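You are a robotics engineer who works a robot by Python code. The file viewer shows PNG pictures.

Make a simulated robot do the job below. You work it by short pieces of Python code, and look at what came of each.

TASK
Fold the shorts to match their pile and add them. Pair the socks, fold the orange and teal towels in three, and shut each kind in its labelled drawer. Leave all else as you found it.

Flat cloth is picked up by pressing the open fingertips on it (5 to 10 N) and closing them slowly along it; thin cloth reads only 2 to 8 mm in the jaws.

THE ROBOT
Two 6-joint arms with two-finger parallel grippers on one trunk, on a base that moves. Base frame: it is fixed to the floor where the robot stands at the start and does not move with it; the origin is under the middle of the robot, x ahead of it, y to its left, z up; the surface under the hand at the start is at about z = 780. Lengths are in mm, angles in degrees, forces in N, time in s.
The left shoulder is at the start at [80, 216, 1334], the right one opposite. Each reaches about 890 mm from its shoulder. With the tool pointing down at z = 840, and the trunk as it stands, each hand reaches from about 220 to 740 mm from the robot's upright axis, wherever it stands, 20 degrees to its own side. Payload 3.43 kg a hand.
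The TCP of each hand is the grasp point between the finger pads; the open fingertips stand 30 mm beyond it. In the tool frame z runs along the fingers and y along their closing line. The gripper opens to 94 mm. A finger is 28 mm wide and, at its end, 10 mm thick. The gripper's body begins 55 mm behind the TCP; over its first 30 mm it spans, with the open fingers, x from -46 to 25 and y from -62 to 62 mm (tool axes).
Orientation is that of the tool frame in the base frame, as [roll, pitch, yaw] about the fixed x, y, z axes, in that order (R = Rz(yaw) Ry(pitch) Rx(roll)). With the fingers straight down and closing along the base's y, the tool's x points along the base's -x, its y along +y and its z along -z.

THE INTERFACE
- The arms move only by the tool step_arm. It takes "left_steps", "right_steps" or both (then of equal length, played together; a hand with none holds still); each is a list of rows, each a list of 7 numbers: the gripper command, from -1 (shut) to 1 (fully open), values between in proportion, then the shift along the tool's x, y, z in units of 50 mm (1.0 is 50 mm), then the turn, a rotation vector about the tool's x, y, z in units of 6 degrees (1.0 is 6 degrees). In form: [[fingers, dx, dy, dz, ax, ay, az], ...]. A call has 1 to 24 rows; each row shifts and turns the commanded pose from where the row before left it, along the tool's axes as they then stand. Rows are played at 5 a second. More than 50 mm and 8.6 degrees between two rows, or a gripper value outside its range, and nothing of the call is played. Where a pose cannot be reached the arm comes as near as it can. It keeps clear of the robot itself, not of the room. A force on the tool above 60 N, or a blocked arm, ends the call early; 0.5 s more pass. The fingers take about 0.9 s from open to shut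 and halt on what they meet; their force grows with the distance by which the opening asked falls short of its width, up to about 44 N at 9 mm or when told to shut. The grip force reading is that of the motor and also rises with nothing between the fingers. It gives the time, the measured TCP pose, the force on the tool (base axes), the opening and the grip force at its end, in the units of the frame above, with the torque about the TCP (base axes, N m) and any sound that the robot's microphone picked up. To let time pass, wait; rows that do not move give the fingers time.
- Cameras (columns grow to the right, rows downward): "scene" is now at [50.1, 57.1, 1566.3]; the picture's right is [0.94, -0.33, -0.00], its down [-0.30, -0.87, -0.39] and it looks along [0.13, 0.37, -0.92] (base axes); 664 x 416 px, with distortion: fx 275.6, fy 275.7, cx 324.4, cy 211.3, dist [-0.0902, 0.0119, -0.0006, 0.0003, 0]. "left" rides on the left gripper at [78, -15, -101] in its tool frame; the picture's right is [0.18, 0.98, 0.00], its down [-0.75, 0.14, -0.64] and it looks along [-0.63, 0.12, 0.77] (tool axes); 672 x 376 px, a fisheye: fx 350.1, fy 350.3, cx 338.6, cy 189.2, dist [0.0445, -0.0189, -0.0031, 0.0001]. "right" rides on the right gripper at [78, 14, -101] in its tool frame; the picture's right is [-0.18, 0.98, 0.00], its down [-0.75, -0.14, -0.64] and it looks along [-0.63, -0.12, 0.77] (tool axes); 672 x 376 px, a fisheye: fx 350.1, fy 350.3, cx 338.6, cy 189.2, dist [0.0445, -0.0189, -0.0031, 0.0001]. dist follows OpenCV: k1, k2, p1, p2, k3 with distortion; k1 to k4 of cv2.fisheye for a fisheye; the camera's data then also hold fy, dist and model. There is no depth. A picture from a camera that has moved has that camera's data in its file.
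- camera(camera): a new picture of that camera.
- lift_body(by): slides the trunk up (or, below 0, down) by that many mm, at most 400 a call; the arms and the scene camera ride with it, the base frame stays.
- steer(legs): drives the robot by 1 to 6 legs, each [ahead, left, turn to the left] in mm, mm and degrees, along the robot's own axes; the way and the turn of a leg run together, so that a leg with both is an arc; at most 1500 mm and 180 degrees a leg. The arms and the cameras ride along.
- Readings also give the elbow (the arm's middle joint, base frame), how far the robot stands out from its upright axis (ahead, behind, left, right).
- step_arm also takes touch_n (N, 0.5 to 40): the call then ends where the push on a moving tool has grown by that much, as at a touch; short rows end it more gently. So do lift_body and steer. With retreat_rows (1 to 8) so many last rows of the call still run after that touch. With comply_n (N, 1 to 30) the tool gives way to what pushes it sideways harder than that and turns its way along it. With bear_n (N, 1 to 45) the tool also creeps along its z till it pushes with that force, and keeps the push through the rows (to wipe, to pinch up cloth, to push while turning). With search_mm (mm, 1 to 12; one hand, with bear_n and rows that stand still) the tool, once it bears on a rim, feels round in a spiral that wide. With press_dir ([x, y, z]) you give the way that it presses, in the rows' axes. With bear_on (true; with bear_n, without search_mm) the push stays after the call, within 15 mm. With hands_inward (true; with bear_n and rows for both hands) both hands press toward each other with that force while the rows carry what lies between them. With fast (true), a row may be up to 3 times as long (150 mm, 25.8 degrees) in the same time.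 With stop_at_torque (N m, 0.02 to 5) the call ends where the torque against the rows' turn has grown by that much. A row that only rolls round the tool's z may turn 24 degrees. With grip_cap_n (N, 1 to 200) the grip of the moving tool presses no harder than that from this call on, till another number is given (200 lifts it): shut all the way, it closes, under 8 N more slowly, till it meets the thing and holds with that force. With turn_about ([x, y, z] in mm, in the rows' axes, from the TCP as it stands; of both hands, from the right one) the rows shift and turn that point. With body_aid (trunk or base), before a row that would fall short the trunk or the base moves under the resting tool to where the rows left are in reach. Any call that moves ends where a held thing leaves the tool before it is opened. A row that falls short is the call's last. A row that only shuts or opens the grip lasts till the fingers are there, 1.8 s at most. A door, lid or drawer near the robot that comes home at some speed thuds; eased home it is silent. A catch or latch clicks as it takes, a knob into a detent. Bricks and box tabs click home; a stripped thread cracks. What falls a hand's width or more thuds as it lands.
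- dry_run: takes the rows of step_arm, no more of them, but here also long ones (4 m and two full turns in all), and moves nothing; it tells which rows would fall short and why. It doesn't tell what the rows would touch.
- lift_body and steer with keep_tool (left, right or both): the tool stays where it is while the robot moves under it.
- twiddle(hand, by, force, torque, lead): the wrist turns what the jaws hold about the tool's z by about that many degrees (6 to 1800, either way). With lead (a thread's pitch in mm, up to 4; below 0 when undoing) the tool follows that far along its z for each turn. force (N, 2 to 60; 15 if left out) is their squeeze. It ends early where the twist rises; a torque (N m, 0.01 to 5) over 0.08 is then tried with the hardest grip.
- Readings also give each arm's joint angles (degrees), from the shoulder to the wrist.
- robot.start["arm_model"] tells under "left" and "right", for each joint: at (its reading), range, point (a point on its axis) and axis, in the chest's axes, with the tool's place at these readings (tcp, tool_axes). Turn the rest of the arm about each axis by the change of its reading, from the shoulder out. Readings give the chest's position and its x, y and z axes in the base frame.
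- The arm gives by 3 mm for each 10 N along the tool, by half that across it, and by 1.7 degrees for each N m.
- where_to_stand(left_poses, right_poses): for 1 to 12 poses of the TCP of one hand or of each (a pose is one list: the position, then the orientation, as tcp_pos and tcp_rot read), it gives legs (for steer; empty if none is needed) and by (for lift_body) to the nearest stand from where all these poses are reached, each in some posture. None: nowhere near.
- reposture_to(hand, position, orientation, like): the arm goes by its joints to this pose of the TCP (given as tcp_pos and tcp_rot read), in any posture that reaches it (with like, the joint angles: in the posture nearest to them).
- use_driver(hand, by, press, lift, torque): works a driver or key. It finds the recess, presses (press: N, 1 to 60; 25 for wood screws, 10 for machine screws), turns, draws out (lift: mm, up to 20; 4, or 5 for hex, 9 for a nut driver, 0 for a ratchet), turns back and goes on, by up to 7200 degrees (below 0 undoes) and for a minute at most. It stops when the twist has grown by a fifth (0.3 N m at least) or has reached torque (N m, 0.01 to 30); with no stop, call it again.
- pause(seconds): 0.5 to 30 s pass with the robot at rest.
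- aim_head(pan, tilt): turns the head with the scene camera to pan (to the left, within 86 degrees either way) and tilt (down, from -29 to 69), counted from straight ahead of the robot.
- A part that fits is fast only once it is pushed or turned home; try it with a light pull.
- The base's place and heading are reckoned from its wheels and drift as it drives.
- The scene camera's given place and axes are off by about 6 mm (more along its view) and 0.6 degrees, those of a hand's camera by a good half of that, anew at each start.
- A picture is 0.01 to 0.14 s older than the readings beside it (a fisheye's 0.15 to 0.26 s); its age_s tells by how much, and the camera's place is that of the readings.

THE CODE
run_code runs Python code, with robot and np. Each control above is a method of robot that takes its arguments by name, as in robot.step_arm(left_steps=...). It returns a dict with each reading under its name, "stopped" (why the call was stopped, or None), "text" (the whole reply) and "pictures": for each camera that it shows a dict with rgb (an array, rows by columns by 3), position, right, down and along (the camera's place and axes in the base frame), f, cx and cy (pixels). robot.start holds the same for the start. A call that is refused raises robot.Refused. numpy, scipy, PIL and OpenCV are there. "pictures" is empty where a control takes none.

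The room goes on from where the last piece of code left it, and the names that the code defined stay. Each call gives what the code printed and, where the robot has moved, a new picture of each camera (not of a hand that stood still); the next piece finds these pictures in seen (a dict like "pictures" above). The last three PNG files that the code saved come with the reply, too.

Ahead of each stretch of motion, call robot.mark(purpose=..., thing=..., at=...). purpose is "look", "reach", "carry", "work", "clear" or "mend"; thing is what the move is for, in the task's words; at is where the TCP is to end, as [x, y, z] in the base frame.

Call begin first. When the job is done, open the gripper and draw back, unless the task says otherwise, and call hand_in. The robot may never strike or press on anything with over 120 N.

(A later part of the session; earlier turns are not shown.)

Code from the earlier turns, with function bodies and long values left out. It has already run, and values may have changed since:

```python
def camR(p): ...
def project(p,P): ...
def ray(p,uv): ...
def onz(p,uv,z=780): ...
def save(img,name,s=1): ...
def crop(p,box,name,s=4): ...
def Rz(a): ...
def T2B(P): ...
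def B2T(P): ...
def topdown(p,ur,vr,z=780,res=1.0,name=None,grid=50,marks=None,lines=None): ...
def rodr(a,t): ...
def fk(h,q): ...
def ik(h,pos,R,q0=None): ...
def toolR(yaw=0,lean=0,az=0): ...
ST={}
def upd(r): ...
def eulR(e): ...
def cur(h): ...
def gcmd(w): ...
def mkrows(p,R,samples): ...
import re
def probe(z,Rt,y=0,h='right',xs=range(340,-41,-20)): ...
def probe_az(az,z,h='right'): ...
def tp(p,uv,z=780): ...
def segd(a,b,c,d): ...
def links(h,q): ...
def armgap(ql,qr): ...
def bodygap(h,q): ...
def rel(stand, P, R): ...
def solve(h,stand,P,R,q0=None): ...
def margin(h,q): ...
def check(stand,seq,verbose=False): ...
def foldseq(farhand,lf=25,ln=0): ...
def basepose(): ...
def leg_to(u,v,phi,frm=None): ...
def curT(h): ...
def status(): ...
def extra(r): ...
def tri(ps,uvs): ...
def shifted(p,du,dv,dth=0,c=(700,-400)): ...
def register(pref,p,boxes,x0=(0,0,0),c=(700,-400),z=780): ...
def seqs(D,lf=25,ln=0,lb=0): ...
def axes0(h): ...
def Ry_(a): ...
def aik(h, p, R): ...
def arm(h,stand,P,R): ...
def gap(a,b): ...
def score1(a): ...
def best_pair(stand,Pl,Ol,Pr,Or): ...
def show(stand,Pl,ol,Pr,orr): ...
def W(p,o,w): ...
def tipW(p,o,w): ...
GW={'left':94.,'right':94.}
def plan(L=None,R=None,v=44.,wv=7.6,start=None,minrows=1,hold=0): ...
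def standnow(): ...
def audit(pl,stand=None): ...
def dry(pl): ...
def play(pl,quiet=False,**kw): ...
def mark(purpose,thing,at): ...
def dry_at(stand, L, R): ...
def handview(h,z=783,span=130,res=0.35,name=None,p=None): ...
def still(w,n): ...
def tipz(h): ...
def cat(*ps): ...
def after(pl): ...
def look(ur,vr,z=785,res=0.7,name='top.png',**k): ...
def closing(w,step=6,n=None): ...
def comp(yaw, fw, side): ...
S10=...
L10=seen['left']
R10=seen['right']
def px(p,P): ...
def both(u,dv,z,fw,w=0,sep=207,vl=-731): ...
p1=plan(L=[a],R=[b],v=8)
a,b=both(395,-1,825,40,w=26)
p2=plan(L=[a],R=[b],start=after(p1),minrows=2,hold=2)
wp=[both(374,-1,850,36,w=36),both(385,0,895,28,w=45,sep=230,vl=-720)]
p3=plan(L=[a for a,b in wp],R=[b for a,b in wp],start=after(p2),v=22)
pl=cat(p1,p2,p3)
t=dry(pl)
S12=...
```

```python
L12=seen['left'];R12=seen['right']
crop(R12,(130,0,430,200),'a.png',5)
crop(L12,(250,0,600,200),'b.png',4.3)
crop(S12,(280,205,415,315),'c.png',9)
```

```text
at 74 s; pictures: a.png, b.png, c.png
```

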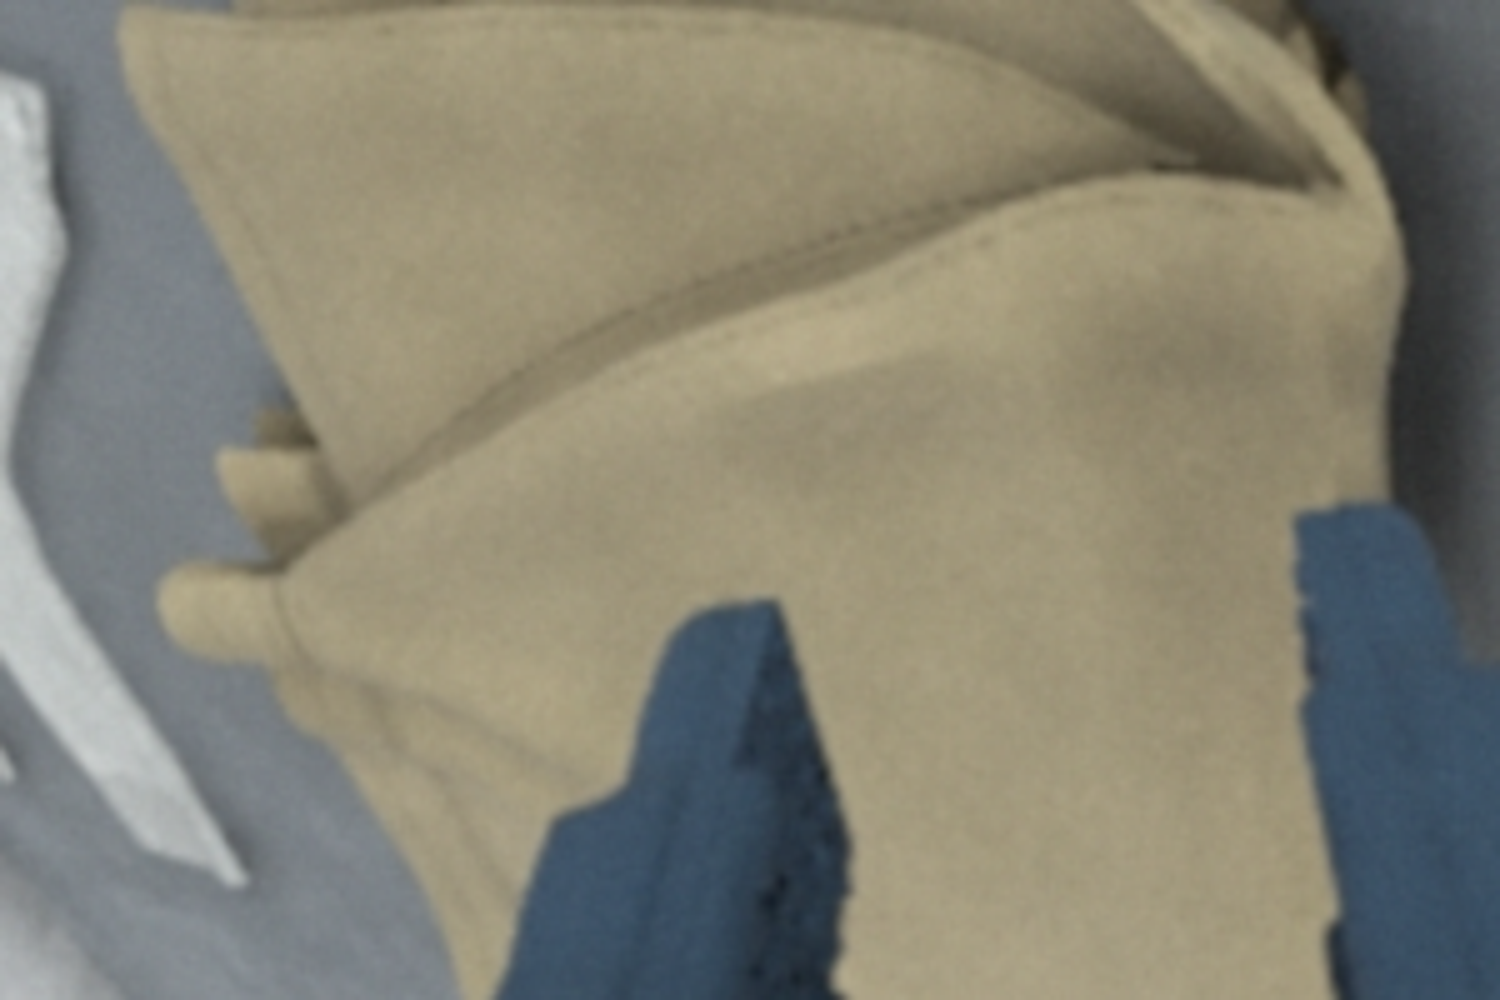

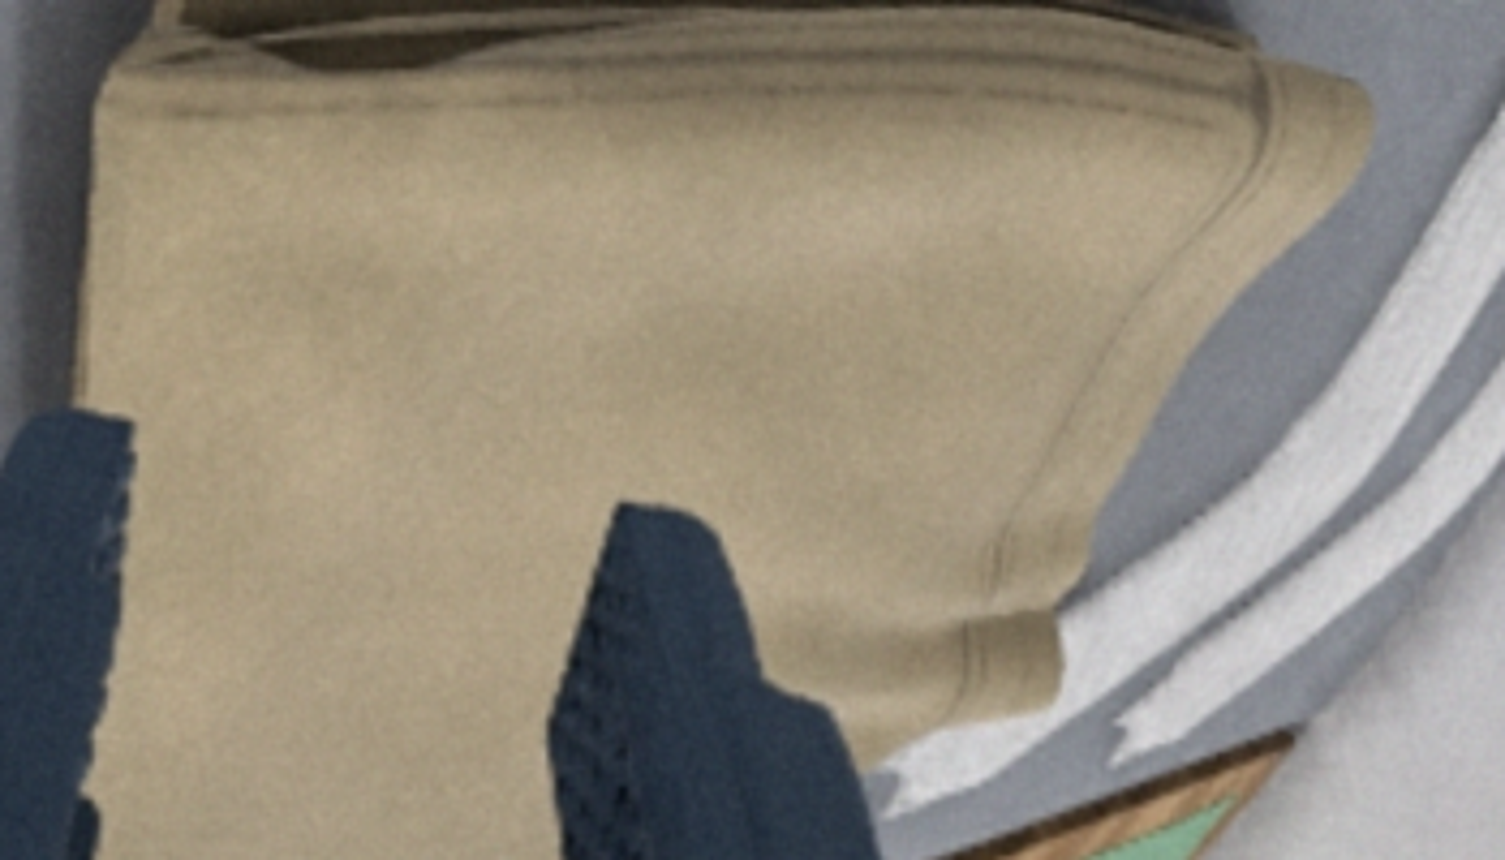

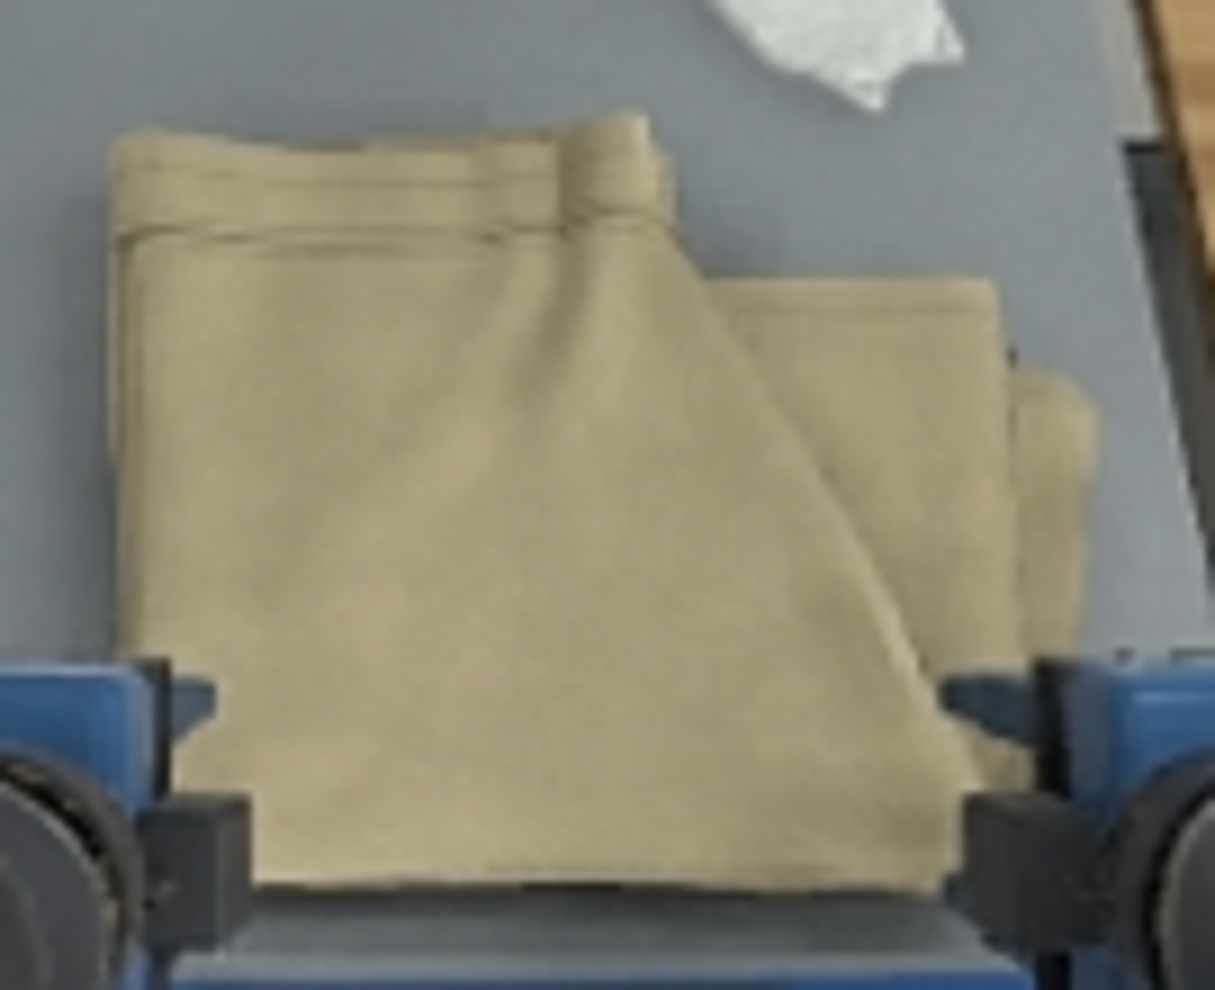

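```python
print('kink',tri([S12,R12],[px(S12,[668,-873,815]),np.array((163,120))]))
print('connector',tri([L12,R12],[np.array((104,43)),np.array((535,55))]), basepose())
print('handle L',tri([S12,L12,R12],[np.array((309.5,334)),np.array((168,0)),np.array((490,136))])[0].round(), 'handle R',tri([S12,L12,R12],[np.array((359,334)),np.array((182,112)),np.array((499,21))]))
print('foot',tp(S12,[(372,344)],15).round())
for z in (250,320):
    print(z,(tp(R12,[(531,5),(530,55),(540,95),(575,124),(620,129),(665,124)],z)-np.r_[basepose()[:2],0]).round().tolist(),(tp(L12,[(142,5),(138,45),(115,78),(70,92),(5,90)],z)-np.r_[basepose()[:2],0]).round().tolist())
topdown(S12,(640,1140),(-1120,-600),z=783,res=0.5,name='top.png')
```

```text
kink (array([ 651.45597846, -868.49181235,  835.89911603]), [array([-0.6,  0.7]), array([-2.5, -0.7])])
connector (array([ 268.77067112, -818.27705436,  559.32528794]), [array([19.1, -2.9]), array([17.7,  6.5])]) [ 5.03340313e+01 -7.88373348e+02  2.00000000e-01]
handle L [ 332. -743.  645.] handle R (array([ 335.3521132 , -896.46637677,  632.578312  ]), [array([-1.5,  0.4]), array([4.7, 1.7]), array([ 4.3, -1.8])])
foot [[  401. -1040.    15.]]
250 [[247.0, 14.0, 250.0], [235.0, 131.0, 250.0], [194.0, 232.0, 250.0], [90.0, 292.0, 250.0], [-26.0, 272.0, 250.0], [-135.0, 220.0, 250.0]] [[233.0, -100.0, 250.0], [213.0, -191.0, 250.0], [147.0, -261.0, 250.0], [34.0, -270.0, 250.0], [-120.0, -217.0, 250.0]]
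320 [[249.0, -12.0, 320.0], [238.0, 94.0, 320.0], [201.0, 185.0, 320.0], [107.0, 240.0, 320.0], [2.0, 222.0, 320.0], [-97.0, 174.0, 320.0]] [[236.0, -75.0, 320.0], [218.0, -157.0, 320.0], [159.0, -220.0, 320.0], [57.0, -228.0, 320.0], [-83.0, -180.0, 320.0]]
at 74 s; pictures: top.png
```

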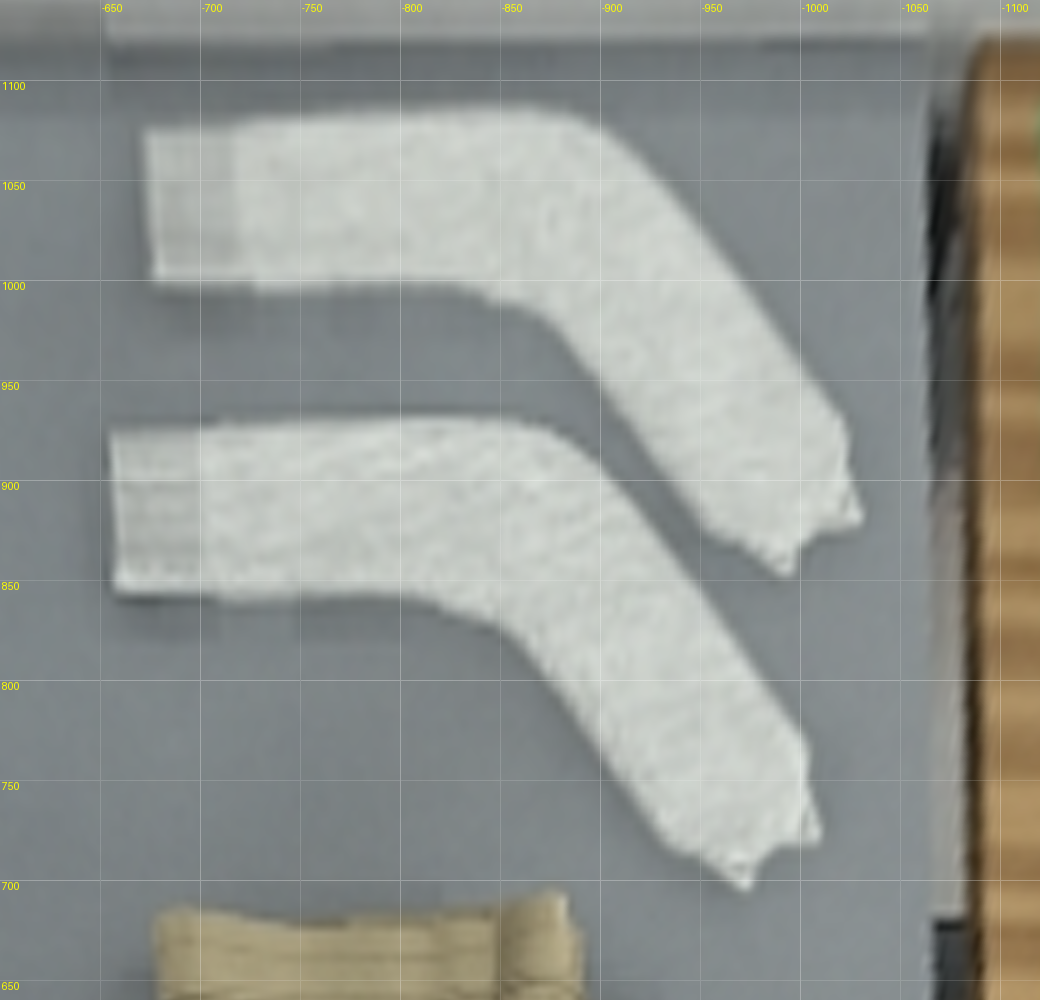

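```python
def showt(stand,L,R):
    a=arm('left',stand,*L[:2]) if L else None;b=arm('right',stand,*R[:2]) if R else None
    f=lambda a:'-' if a is None else 'q%s over %d mg %d body %d elb %d'%(a['q'].round().astype(int).tolist(),a['over'],a['mg'],a['body'],a['elb'])
    print('L',f(a),'| R',f(b),'| gap',round(gap(a,b)) if a and b else '')
for st in [(160,-690,-20,1250),(160,-690,-15,1230),(165,-680,-20,1240),(160,-680,-25,1260)]:
    print(st)
    showt(st,tipW([1032,-728,789],(-5,35,-5),44),tipW([917,-970,789],(-30,35,-30),44))
    showt(st,tipW([987,-754,900],(-5,33,-5),44),tipW([872,-996,900],(-30,33,-30),44))
    showt(st,tipW([877,-709,798],(-5,28,-5),44),tipW([762,-951,798],(-30,25,-30),44))
```

```text
(160, -690, -20, 1250)
L q[1, 54, 0, 28, -11, -48, 19] over -6 mg 25 body 227 elb 1065 | R q[-22, 61, 0, 12, -25, -46, 45] over 9 mg 10 body 179 elb 1108 | gap 118
L q[-3, 46, 0, 64, -10, -78, 17] over -68 mg 36 body 197 elb 1023 | R q[-19, 46, 0, 63, -15, -80, 28] over -64 mg 34 body 155 elb 1027 | gap 123
L q[-2, 24, 0, 85, -8, -83, 16] over -132 mg 32 body 128 elb 934 | R q[-22, 28, 0, 80, -13, -87, 30] over -116 mg 28 body 95 elb 946 | gap 128
(160, -690, -15, 1230)
L q[-4, 63, 0, 12, -12, -42, 21] over 3 mg 10 body 232 elb 1098 | R q[-17, 50, 0, 38, -20, -59, 37] over -16 mg 35 body 172 elb 1027 | gap 119
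L q[-8, 51, 0, 59, -10, -78, 17] over -54 mg 37 body 196 elb 1028 | R q[-14, 44, 0, 72, -15, -86, 26] over -88 mg 29 body 162 elb 993 | gap 123
L q[-8, 28, 0, 83, -8, -84, 16] over -123 mg 31 body 130 elb 927 | R q[-17, 25, 0, 88, -13, -92, 29] over -142 mg 23 body 100 elb 918 | gap 128
(165, -680, -20, 1240)
L q[0, 52, 0, 33, -11, -52, 19] over -11 mg 31 body 220 elb 1045 | R q[-21, 62, 0, 12, -24, -46, 43] over 0 mg 10 body 182 elb 1102 | gap 119
L q[-4, 46, 0, 66, -10, -80, 18] over -71 mg 34 body 195 elb 1014 | R q[-18, 46, 0, 66, -15, -82, 26] over -71 mg 33 body 157 elb 1014 | gap 123
L q[-3, 24, 0, 87, -8, -84, 17] over -137 mg 30 body 126 elb 925 | R q[-21, 27, 0, 83, -13, -89, 29] over -125 mg 26 body 96 elb 935 | gap 128
(160, -680, -25, 1260)
L q[6, 48, 0, 37, -10, -51, 18] over -15 mg 35 body 224 elb 1045 | R q[-26, 61, 0, 12, -24, -45, 43] over 31 mg 10 body 165 elb 1118 | gap 118
L q[2, 42, 0, 69, -10, -80, 17] over -80 mg 35 body 198 elb 1017 | R q[-23, 50, 0, 53, -15, -74, 28] over -42 mg 40 body 152 elb 1057 | gap 123
L q[3, 21, 0, 88, -8, -82, 16] over -141 mg 32 body 127 elb 936 | R q[-26, 31, 0, 73, -13, -83, 30] over -94 mg 32 body 94 elb 968 | gap 128
at 74 s; pictures: none, as the robot has not moved
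```

```python
def via(stand,w):
    now=standnow(); p,Q=rel(stand,w[0],w[1]); M=Rz(np.radians(now[2])); return (M@p+np.array([now[0],now[1],now[3]]),M@Q,w[2])
st=(163,-690,-17,1240)
wl=tipW([1010,-722,818],(-5,38,-5),44); wr=tipW([895,-960,818],(-25,38,-25),44)
showt(st,tipW([1032,-728,790],(-5,38,-5),44),tipW([917,-970,790],(-25,38,-25),44))
pl=plan(L=[via(st,wl)],R=[via(st,wr)])
print(audit(pl),[pl[h][1][-1][0].round() for h in pl]); t=dry(pl); print(t)
if 'every row' in t:
    mark("reach","the far sock",wl[0])
    r=play(pl,quiet=True)
    r=upd(robot.steer(legs=[leg_to(*st[:3])])); extra(r)
    r=upd(robot.lift_body(by=st[3]-ST['chest position'][2])); extra(r); status(); print(tipz('left'),tipz('right'))
    PL=handview('left',783,span=200,res=0.5);PR=handview('right',783,span=200,res=0.5)
```

```text
L q[-3, 53, 0, 31, -12, -47, 20] over -8 mg 28 body 215 elb 1049 | R q[-18, 48, 0, 40, -19, -54, 33] over -19 mg 37 body 161 elb 1024 | gap 127
(15, {'over': -40, 'mg': 3, 'body': 37, 'elb': 969, 'gap': 122}) [array([ 851., -572.,  935.]), array([ 811., -827.,  935.])]
every row is in reach
  >> left joints allow a turn about the tool's z of: [190.0, -150.0]
  >> right joints allow a turn about the tool's z of: [140.0, -200.0]
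t 81.3 base [ 166.9 -689.8  -17.3] chest z 1240.6 stopped None
  left [ 991.1 -718.5  842.5] z [ 0.61 -0.06 -0.79] y [ 0.09  1.   -0.01] w 43.4 gf 0.0 F [-1.1  0.6 -1.6] q [-2.4, 42.9, 0.0, 54.4, -10.0, -60.4, 16.9]
  right [ 877.6 -951.2  842.1] z [ 0.55 -0.26 -0.79] y [ 0.43  0.9  -0.  ] w 43.3 gf 0.0 F [-1.3  0.8  0.4] q [-19.4, 41.2, 0.0, 57.5, -18.3, -65.3, 30.0]
[1009.5 -720.2  818.9] [ 894.3 -959.1  818.4]
at 81 s; pictures: scene, right, left, left_top.png, right_top.png
```

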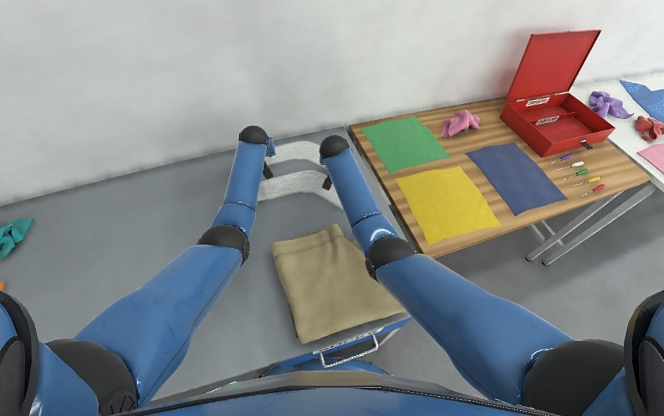

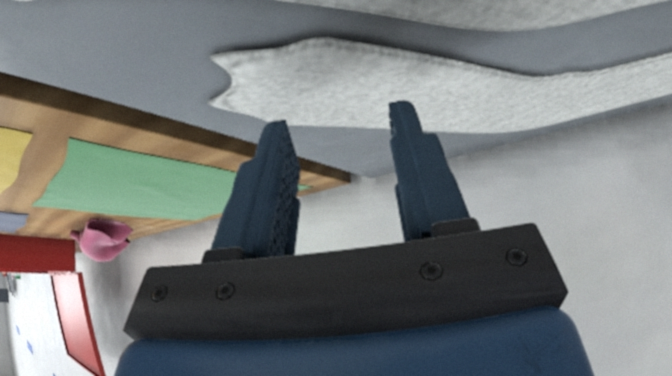

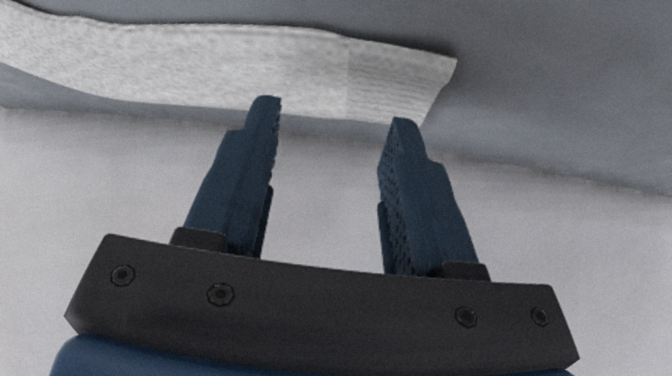

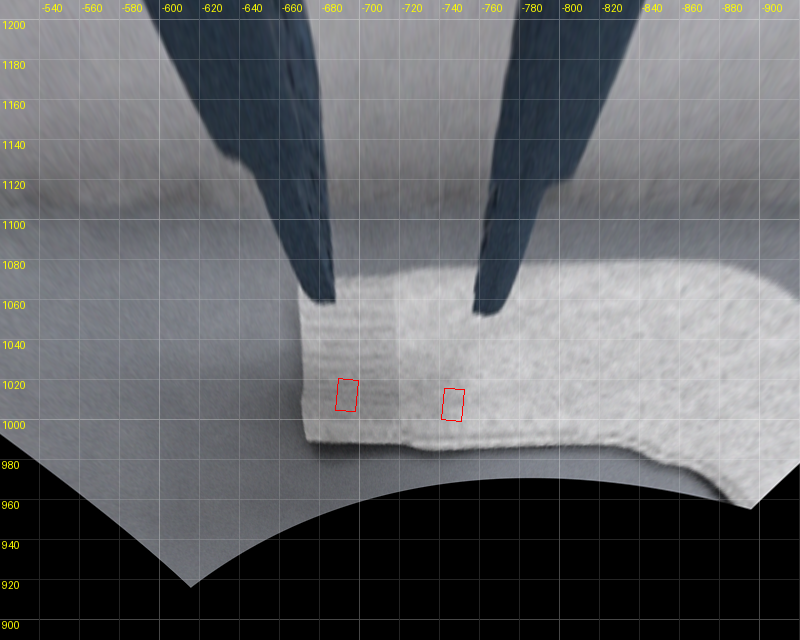

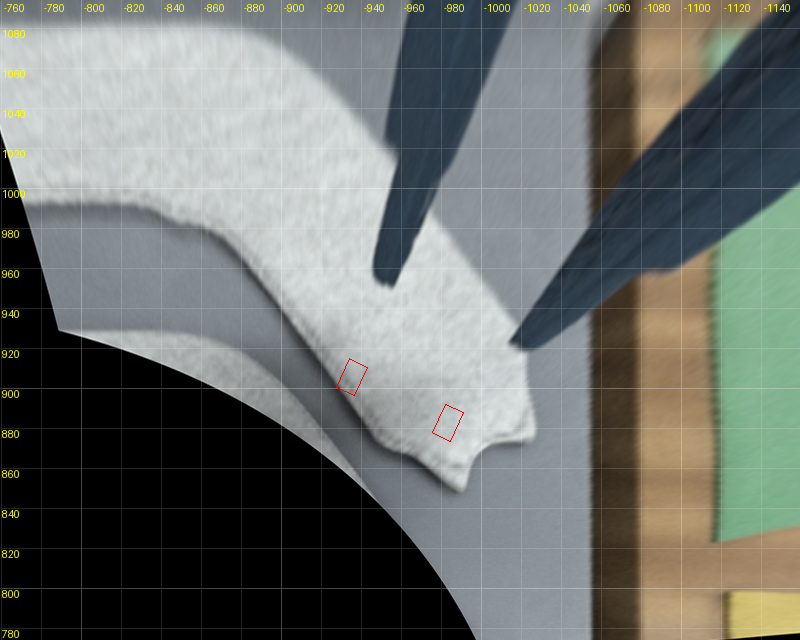

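```python
def pinch(L=None,R=None,force=8,v=22,pre=None):
    pl=plan(L=L,R=R,v=v); print(audit(pl)); t=dry(pl)
    if 'every row' not in t: print(t); return None
    play(pl,quiet=True)
    n=max(int(np.ceil((GW[h]-10)/6)) for h in pl)
    r=upd(robot.step_arm(**{h+'_steps':still(GW[h],3)+closing(GW[h],n=n) for h in pl},bear_n=force)); extra(r)
    for h in pl: GW[h]=0
    status(); print([tipz(h) for h in pl]); return r
def extra(r):
    for l in r['text'].split('\n'):
        if not re.match(r'(left|right)_|time_s|trunk travel|robot x|stands out|chest |head pan|at [\d.]+ s|(left|right) joints allow',l): print('  >>',l)
mark("reach","the far sock",[1014,-720,814])
r=pinch(L=[tipW([1030,-722,794],(-5,38,-5),44)],R=[tipW([919,-970,794],(-30,38,-30),44)])
```

```text
(3, {'over': -15, 'mg': 35, 'body': 144, 'elb': 1000, 'gap': 118})
t 96.4 base [ 166.9 -689.8  -17.3] chest z 1240.6 stopped None
  left [1018.7 -722.2  813.9] z [ 0.62 -0.06 -0.78] y [ 0.09  1.   -0.  ] w 3.4 gf 11.6 F [-2.7 -1.5  7.8] q [-1.9, 53.3, 0.0, 28.7, -12.1, -45.2, 19.6]
  right [ 911.1 -963.5  813.8] z [ 0.54 -0.31 -0.78] y [0.5  0.87 0.  ] w 3.9 gf 13.8 F [-1.2  0.1  9.3] q [-19.0, 54.4, 0.0, 26.2, -25.5, -49.4, 43.3]
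[array([1037.2, -723.9,  790.4]), array([ 927.4, -972.8,  790.4])]
at 96 s; pictures: scene, right, left
```

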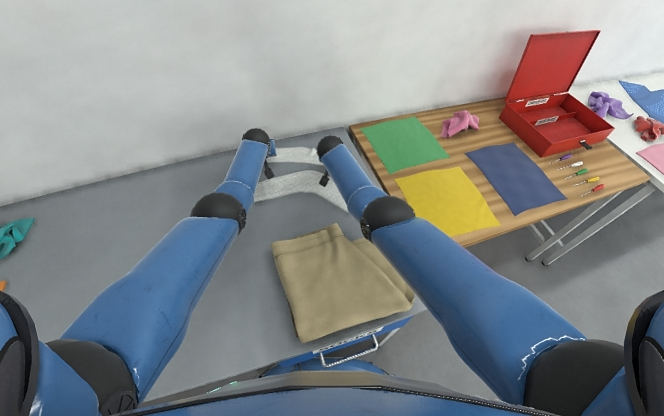

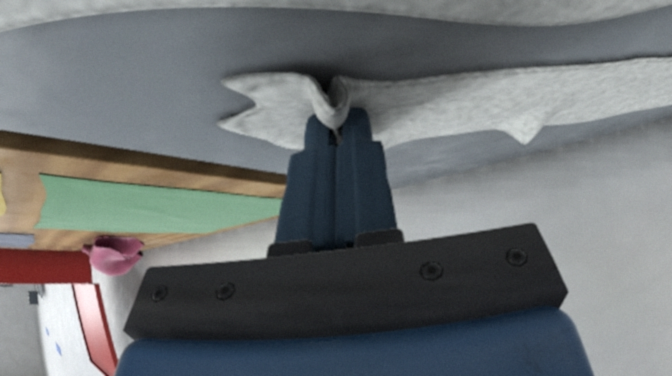

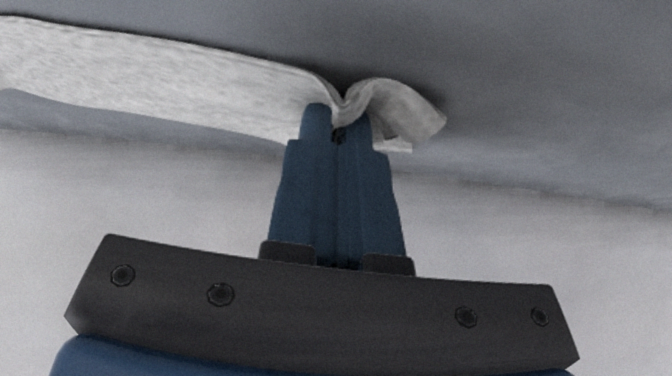

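```python
S13=look((640,1140),(-1120,-600),z=783,res=0.5)
PL=handview('left',785,span=200,res=0.5);PR=handview('right',785,span=200,res=0.5)
```

```text
at 96 s; pictures: top.png, left_top.png, right_top.png
```

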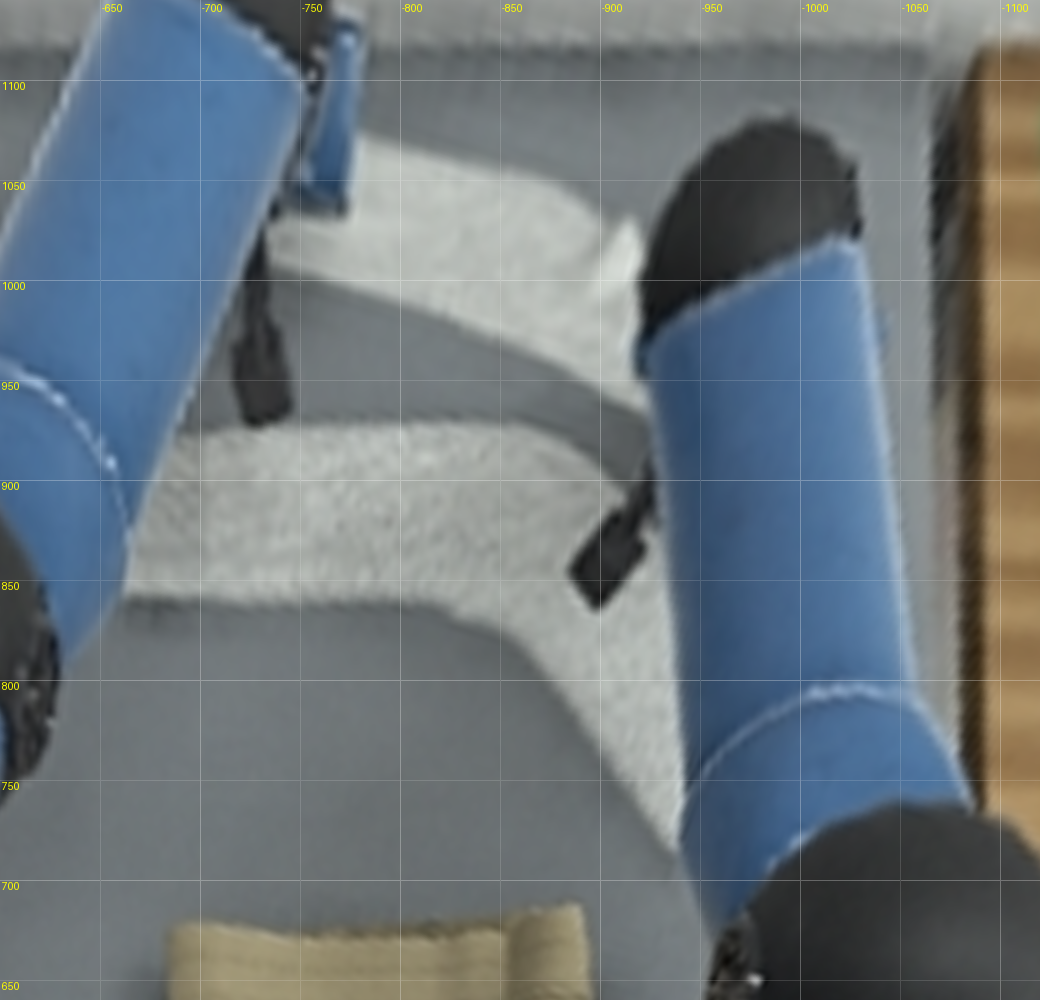

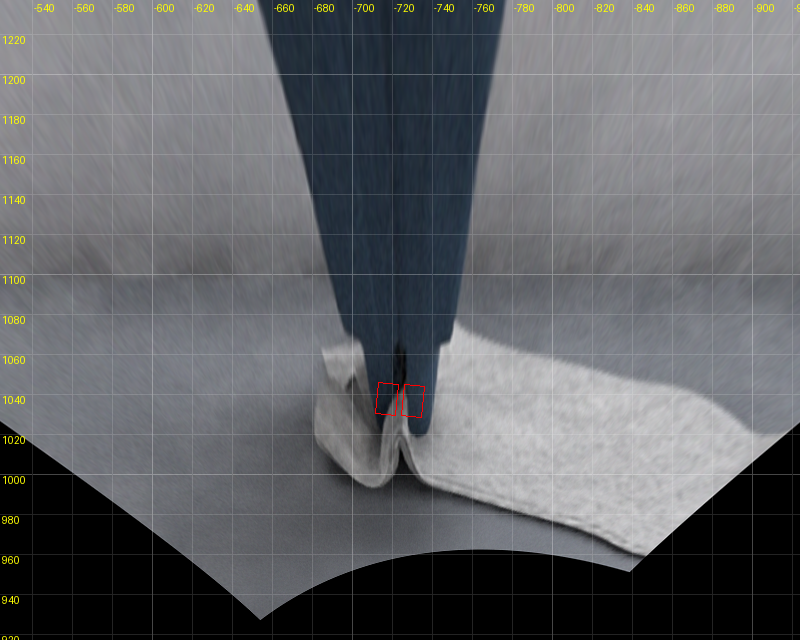

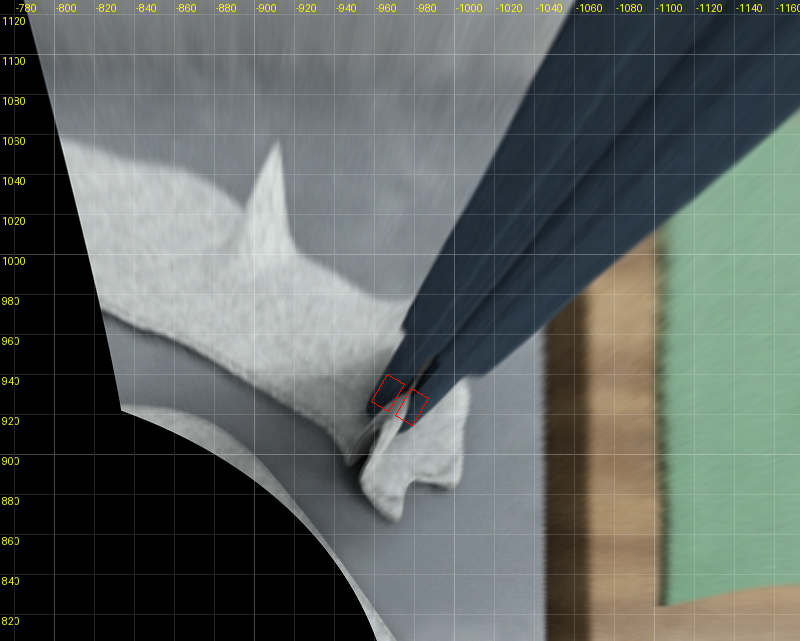

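```python
mark("carry","the far sock",[866,-721,826])
pl=plan(L=[tipW([1005,-735,850],(-3,36,-3),0),tipW([955,-745,868],(0,34,0),0),tipW([880,-720,800],(3,30,3),0)],
        R=[tipW([898,-968,850],(-33,36,-33),0),tipW([852,-966,868],(-38,34,-38),0),tipW([777,-941,800],(-42,28,-42),0)],v=24)
print(audit(pl)); t=dry(pl); print(t)
if 'every row' in t:
    r=play(pl); print(tipz('left'),tipz('right'))
    S14=look((640,1140),(-1120,-600),z=785,res=0.5)
    PL=handview('left',787,span=200,res=0.5);PR=handview('right',787,span=200,res=0.5)
```

```text
(11, {'over': -14, 'mg': 24, 'body': 95, 'elb': 931, 'gap': 59})
every row is in reach
t 99.2 base [ 166.9 -689.8  -17.3] chest z 1240.6 stopped None
  left [ 866.4 -720.1  820.9] z [ 0.49  0.02 -0.87] y [-0.05  1.   -0.  ] w 3.2 gf 11.8 F [-3.7 -0.6  1.2] q [-8.1, 26.6, 0.0, 82.0, -13.6, -82.3, 27.0]
  right [ 765.9 -933.   821.2] z [ 0.34 -0.31 -0.89] y [ 0.67  0.74 -0.01] w 3.8 gf 14.0 F [-0.7 -0.9  1.7] q [-22.8, 28.9, 0.0, 79.0, -20.2, -89.1, 44.6]
[ 881.1 -719.3  794.8] [ 775.9 -942.4  794.5]
at 99 s; pictures: scene, right, left, top.png, left_top.png, right_top.png
```

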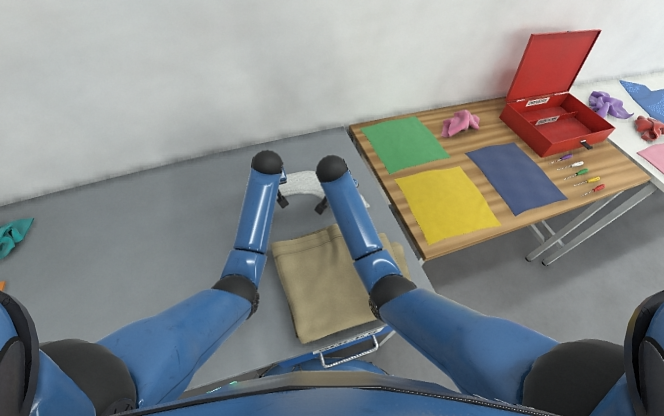

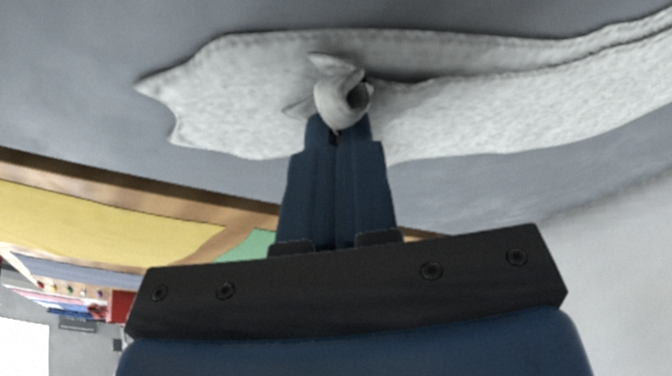

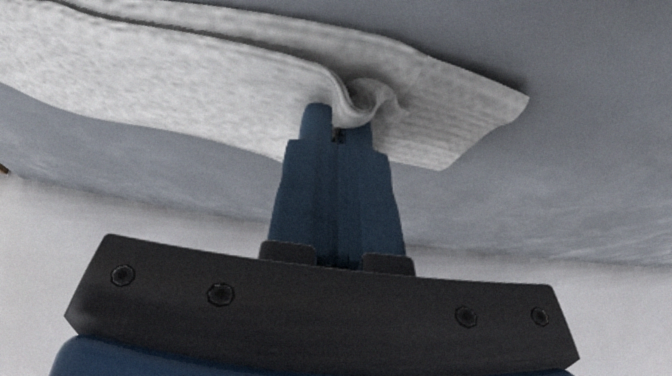

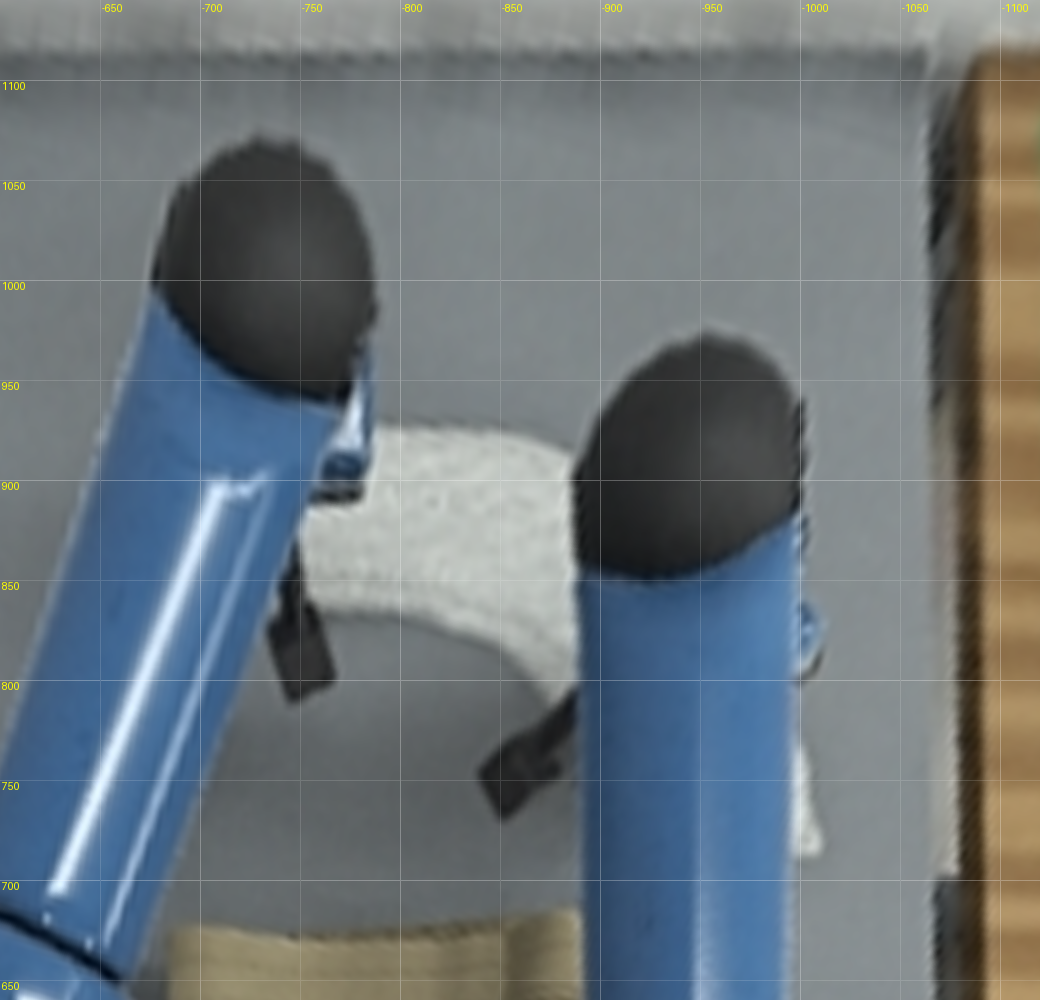

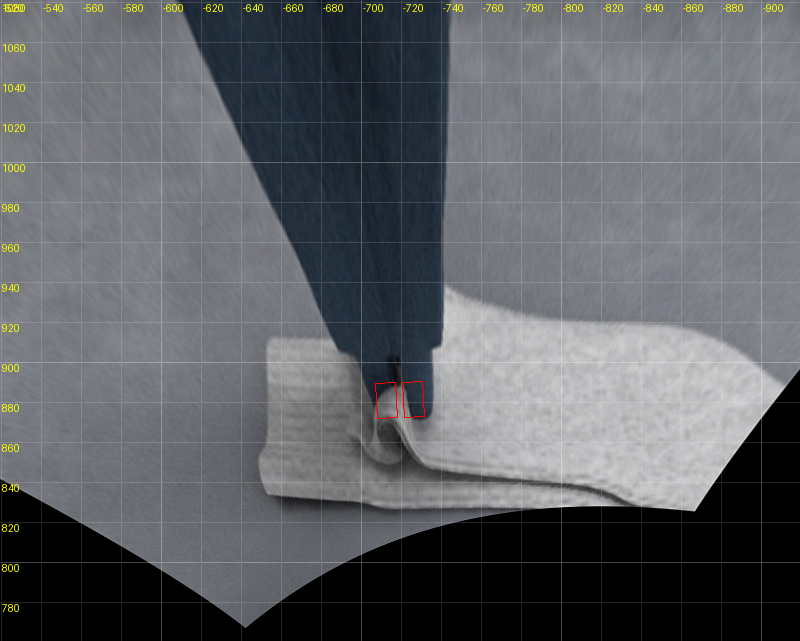

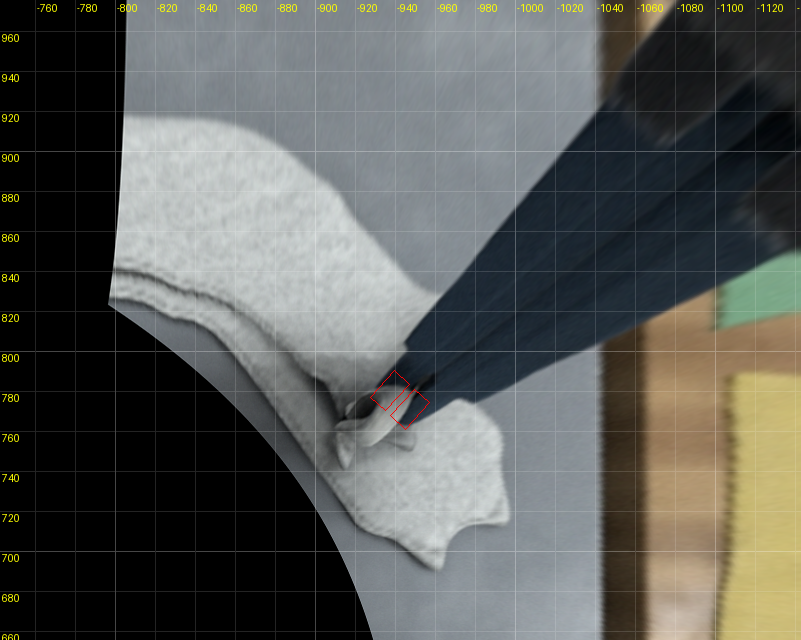

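```python
def spread(h,sgn,w,d=(0,0,0),frac=.5):
    P,R=curT(h); return (P+sgn*R[:,1]*(w-6)*frac+np.array(d,float),R,w)
mark("clear","the socks",[860,-680,870])
Pl,Rl=curT('left');Pr,Rr=curT('right')
p0=plan(L=[(Pl+[-7,0,-1.5],Rl,0)],R=[(Pr+[-5,3,-1.5],Rr,0)],v=10)
p1=plan(L=[spread('left',1,74,(-7,0,-1.5))],R=[spread('right',-1,74,(-5,3,-1.5))],start=after(p0),minrows=7,hold=2)
a=after(p1)
p2=plan(L=[(a['left'][0]+[-25,15,60],Rl,74)],R=[(a['right'][0]+[-10,-10,75],Rr,74)],start=a,v=30)
pl=cat(p0,p1,p2)
print(audit(pl)); t=dry(pl); print(t)
if 'every row' in t:
    r=play(pl); print(tipz('left'),tipz('right'))
    PL=handview('left',786,span=200,res=0.5);PR=handview('right',786,span=200,res=0.5)
```

```text
(14, {'over': -115, 'mg': 12, 'body': 88, 'elb': 918, 'gap': 59})
every row is in reach
t 102.6 base [ 166.9 -689.8  -17.3] chest z 1240.5 stopped None
  left [ 831.6 -671.2  879.1] z [ 0.49  0.02 -0.87] y [-0.06  1.   -0.  ] w 74.2 gf 0.0 F [-0.6 -0.9 -1.6] q [-4.5, 21.8, 0.0, 100.7, -12.0, -95.2, 21.0]
  right [ 727.8 -966.1  894.7] z [ 0.34 -0.31 -0.89] y [ 0.67  0.74 -0.  ] w 73.8 gf 0.1 F [-0.8 -1.   0. ] q [-19.2, 26.5, 0.0, 96.9, -19.3, -102.6, 36.3]
[ 846.4 -670.5  853. ] [ 737.9 -975.5  868. ]
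at 103 s; pictures: scene, right, left, left_top.png, right_top.png
```

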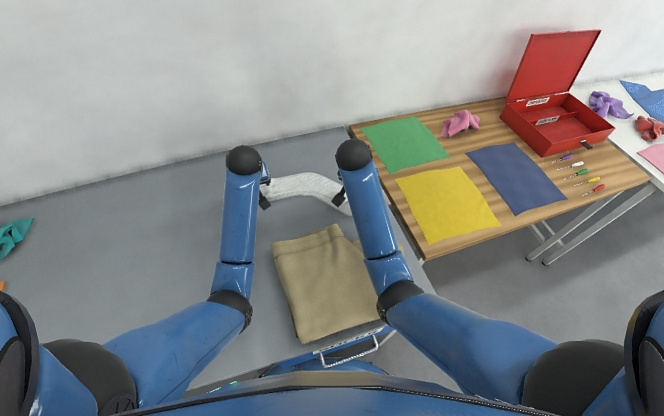

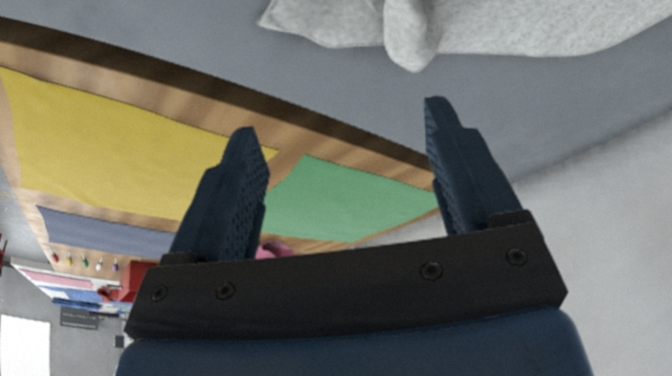

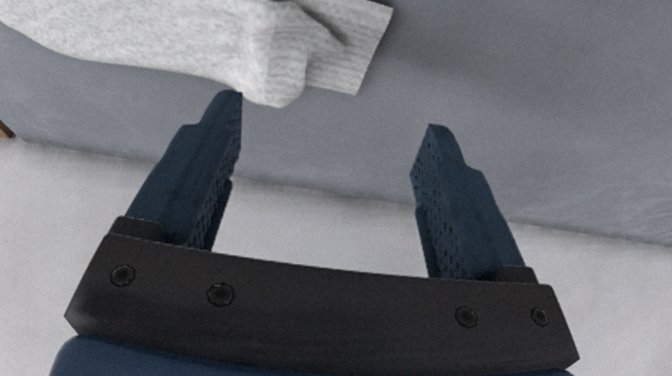

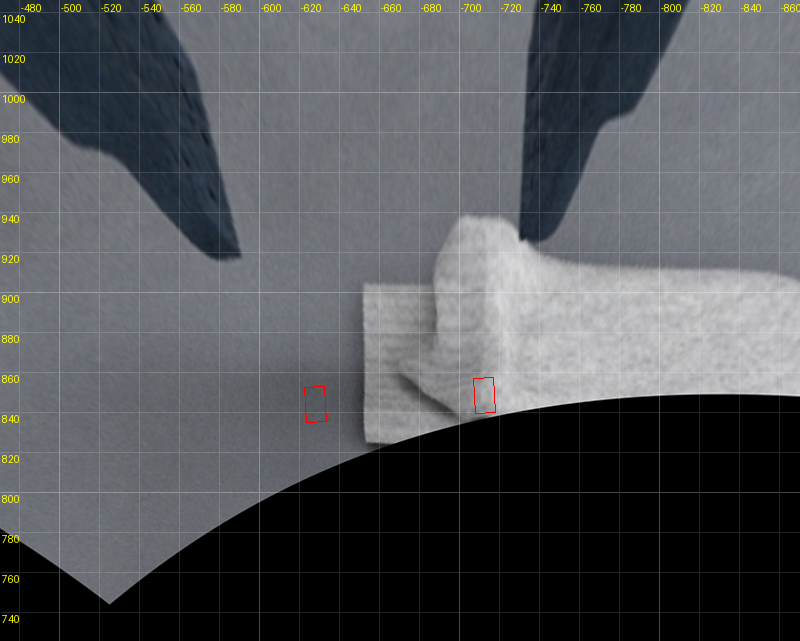

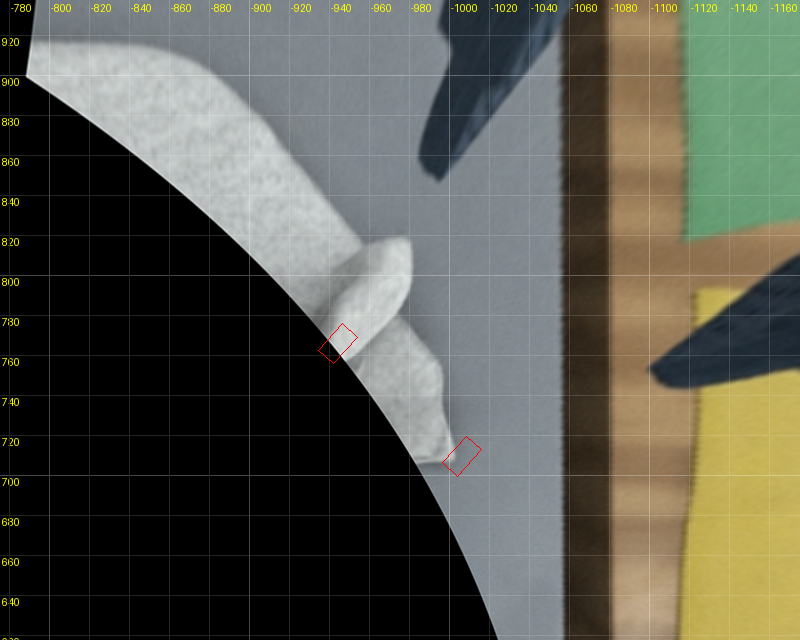

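```python
crop(PL,(170,0,420,130),'a.png',5)
crop(PR,(230,0,480,100),'b.png',5)
crop(seen['scene'],(240,150,390,240),'c.png',8)
```

```text
at 103 s; pictures: a.png, b.png, c.png
```

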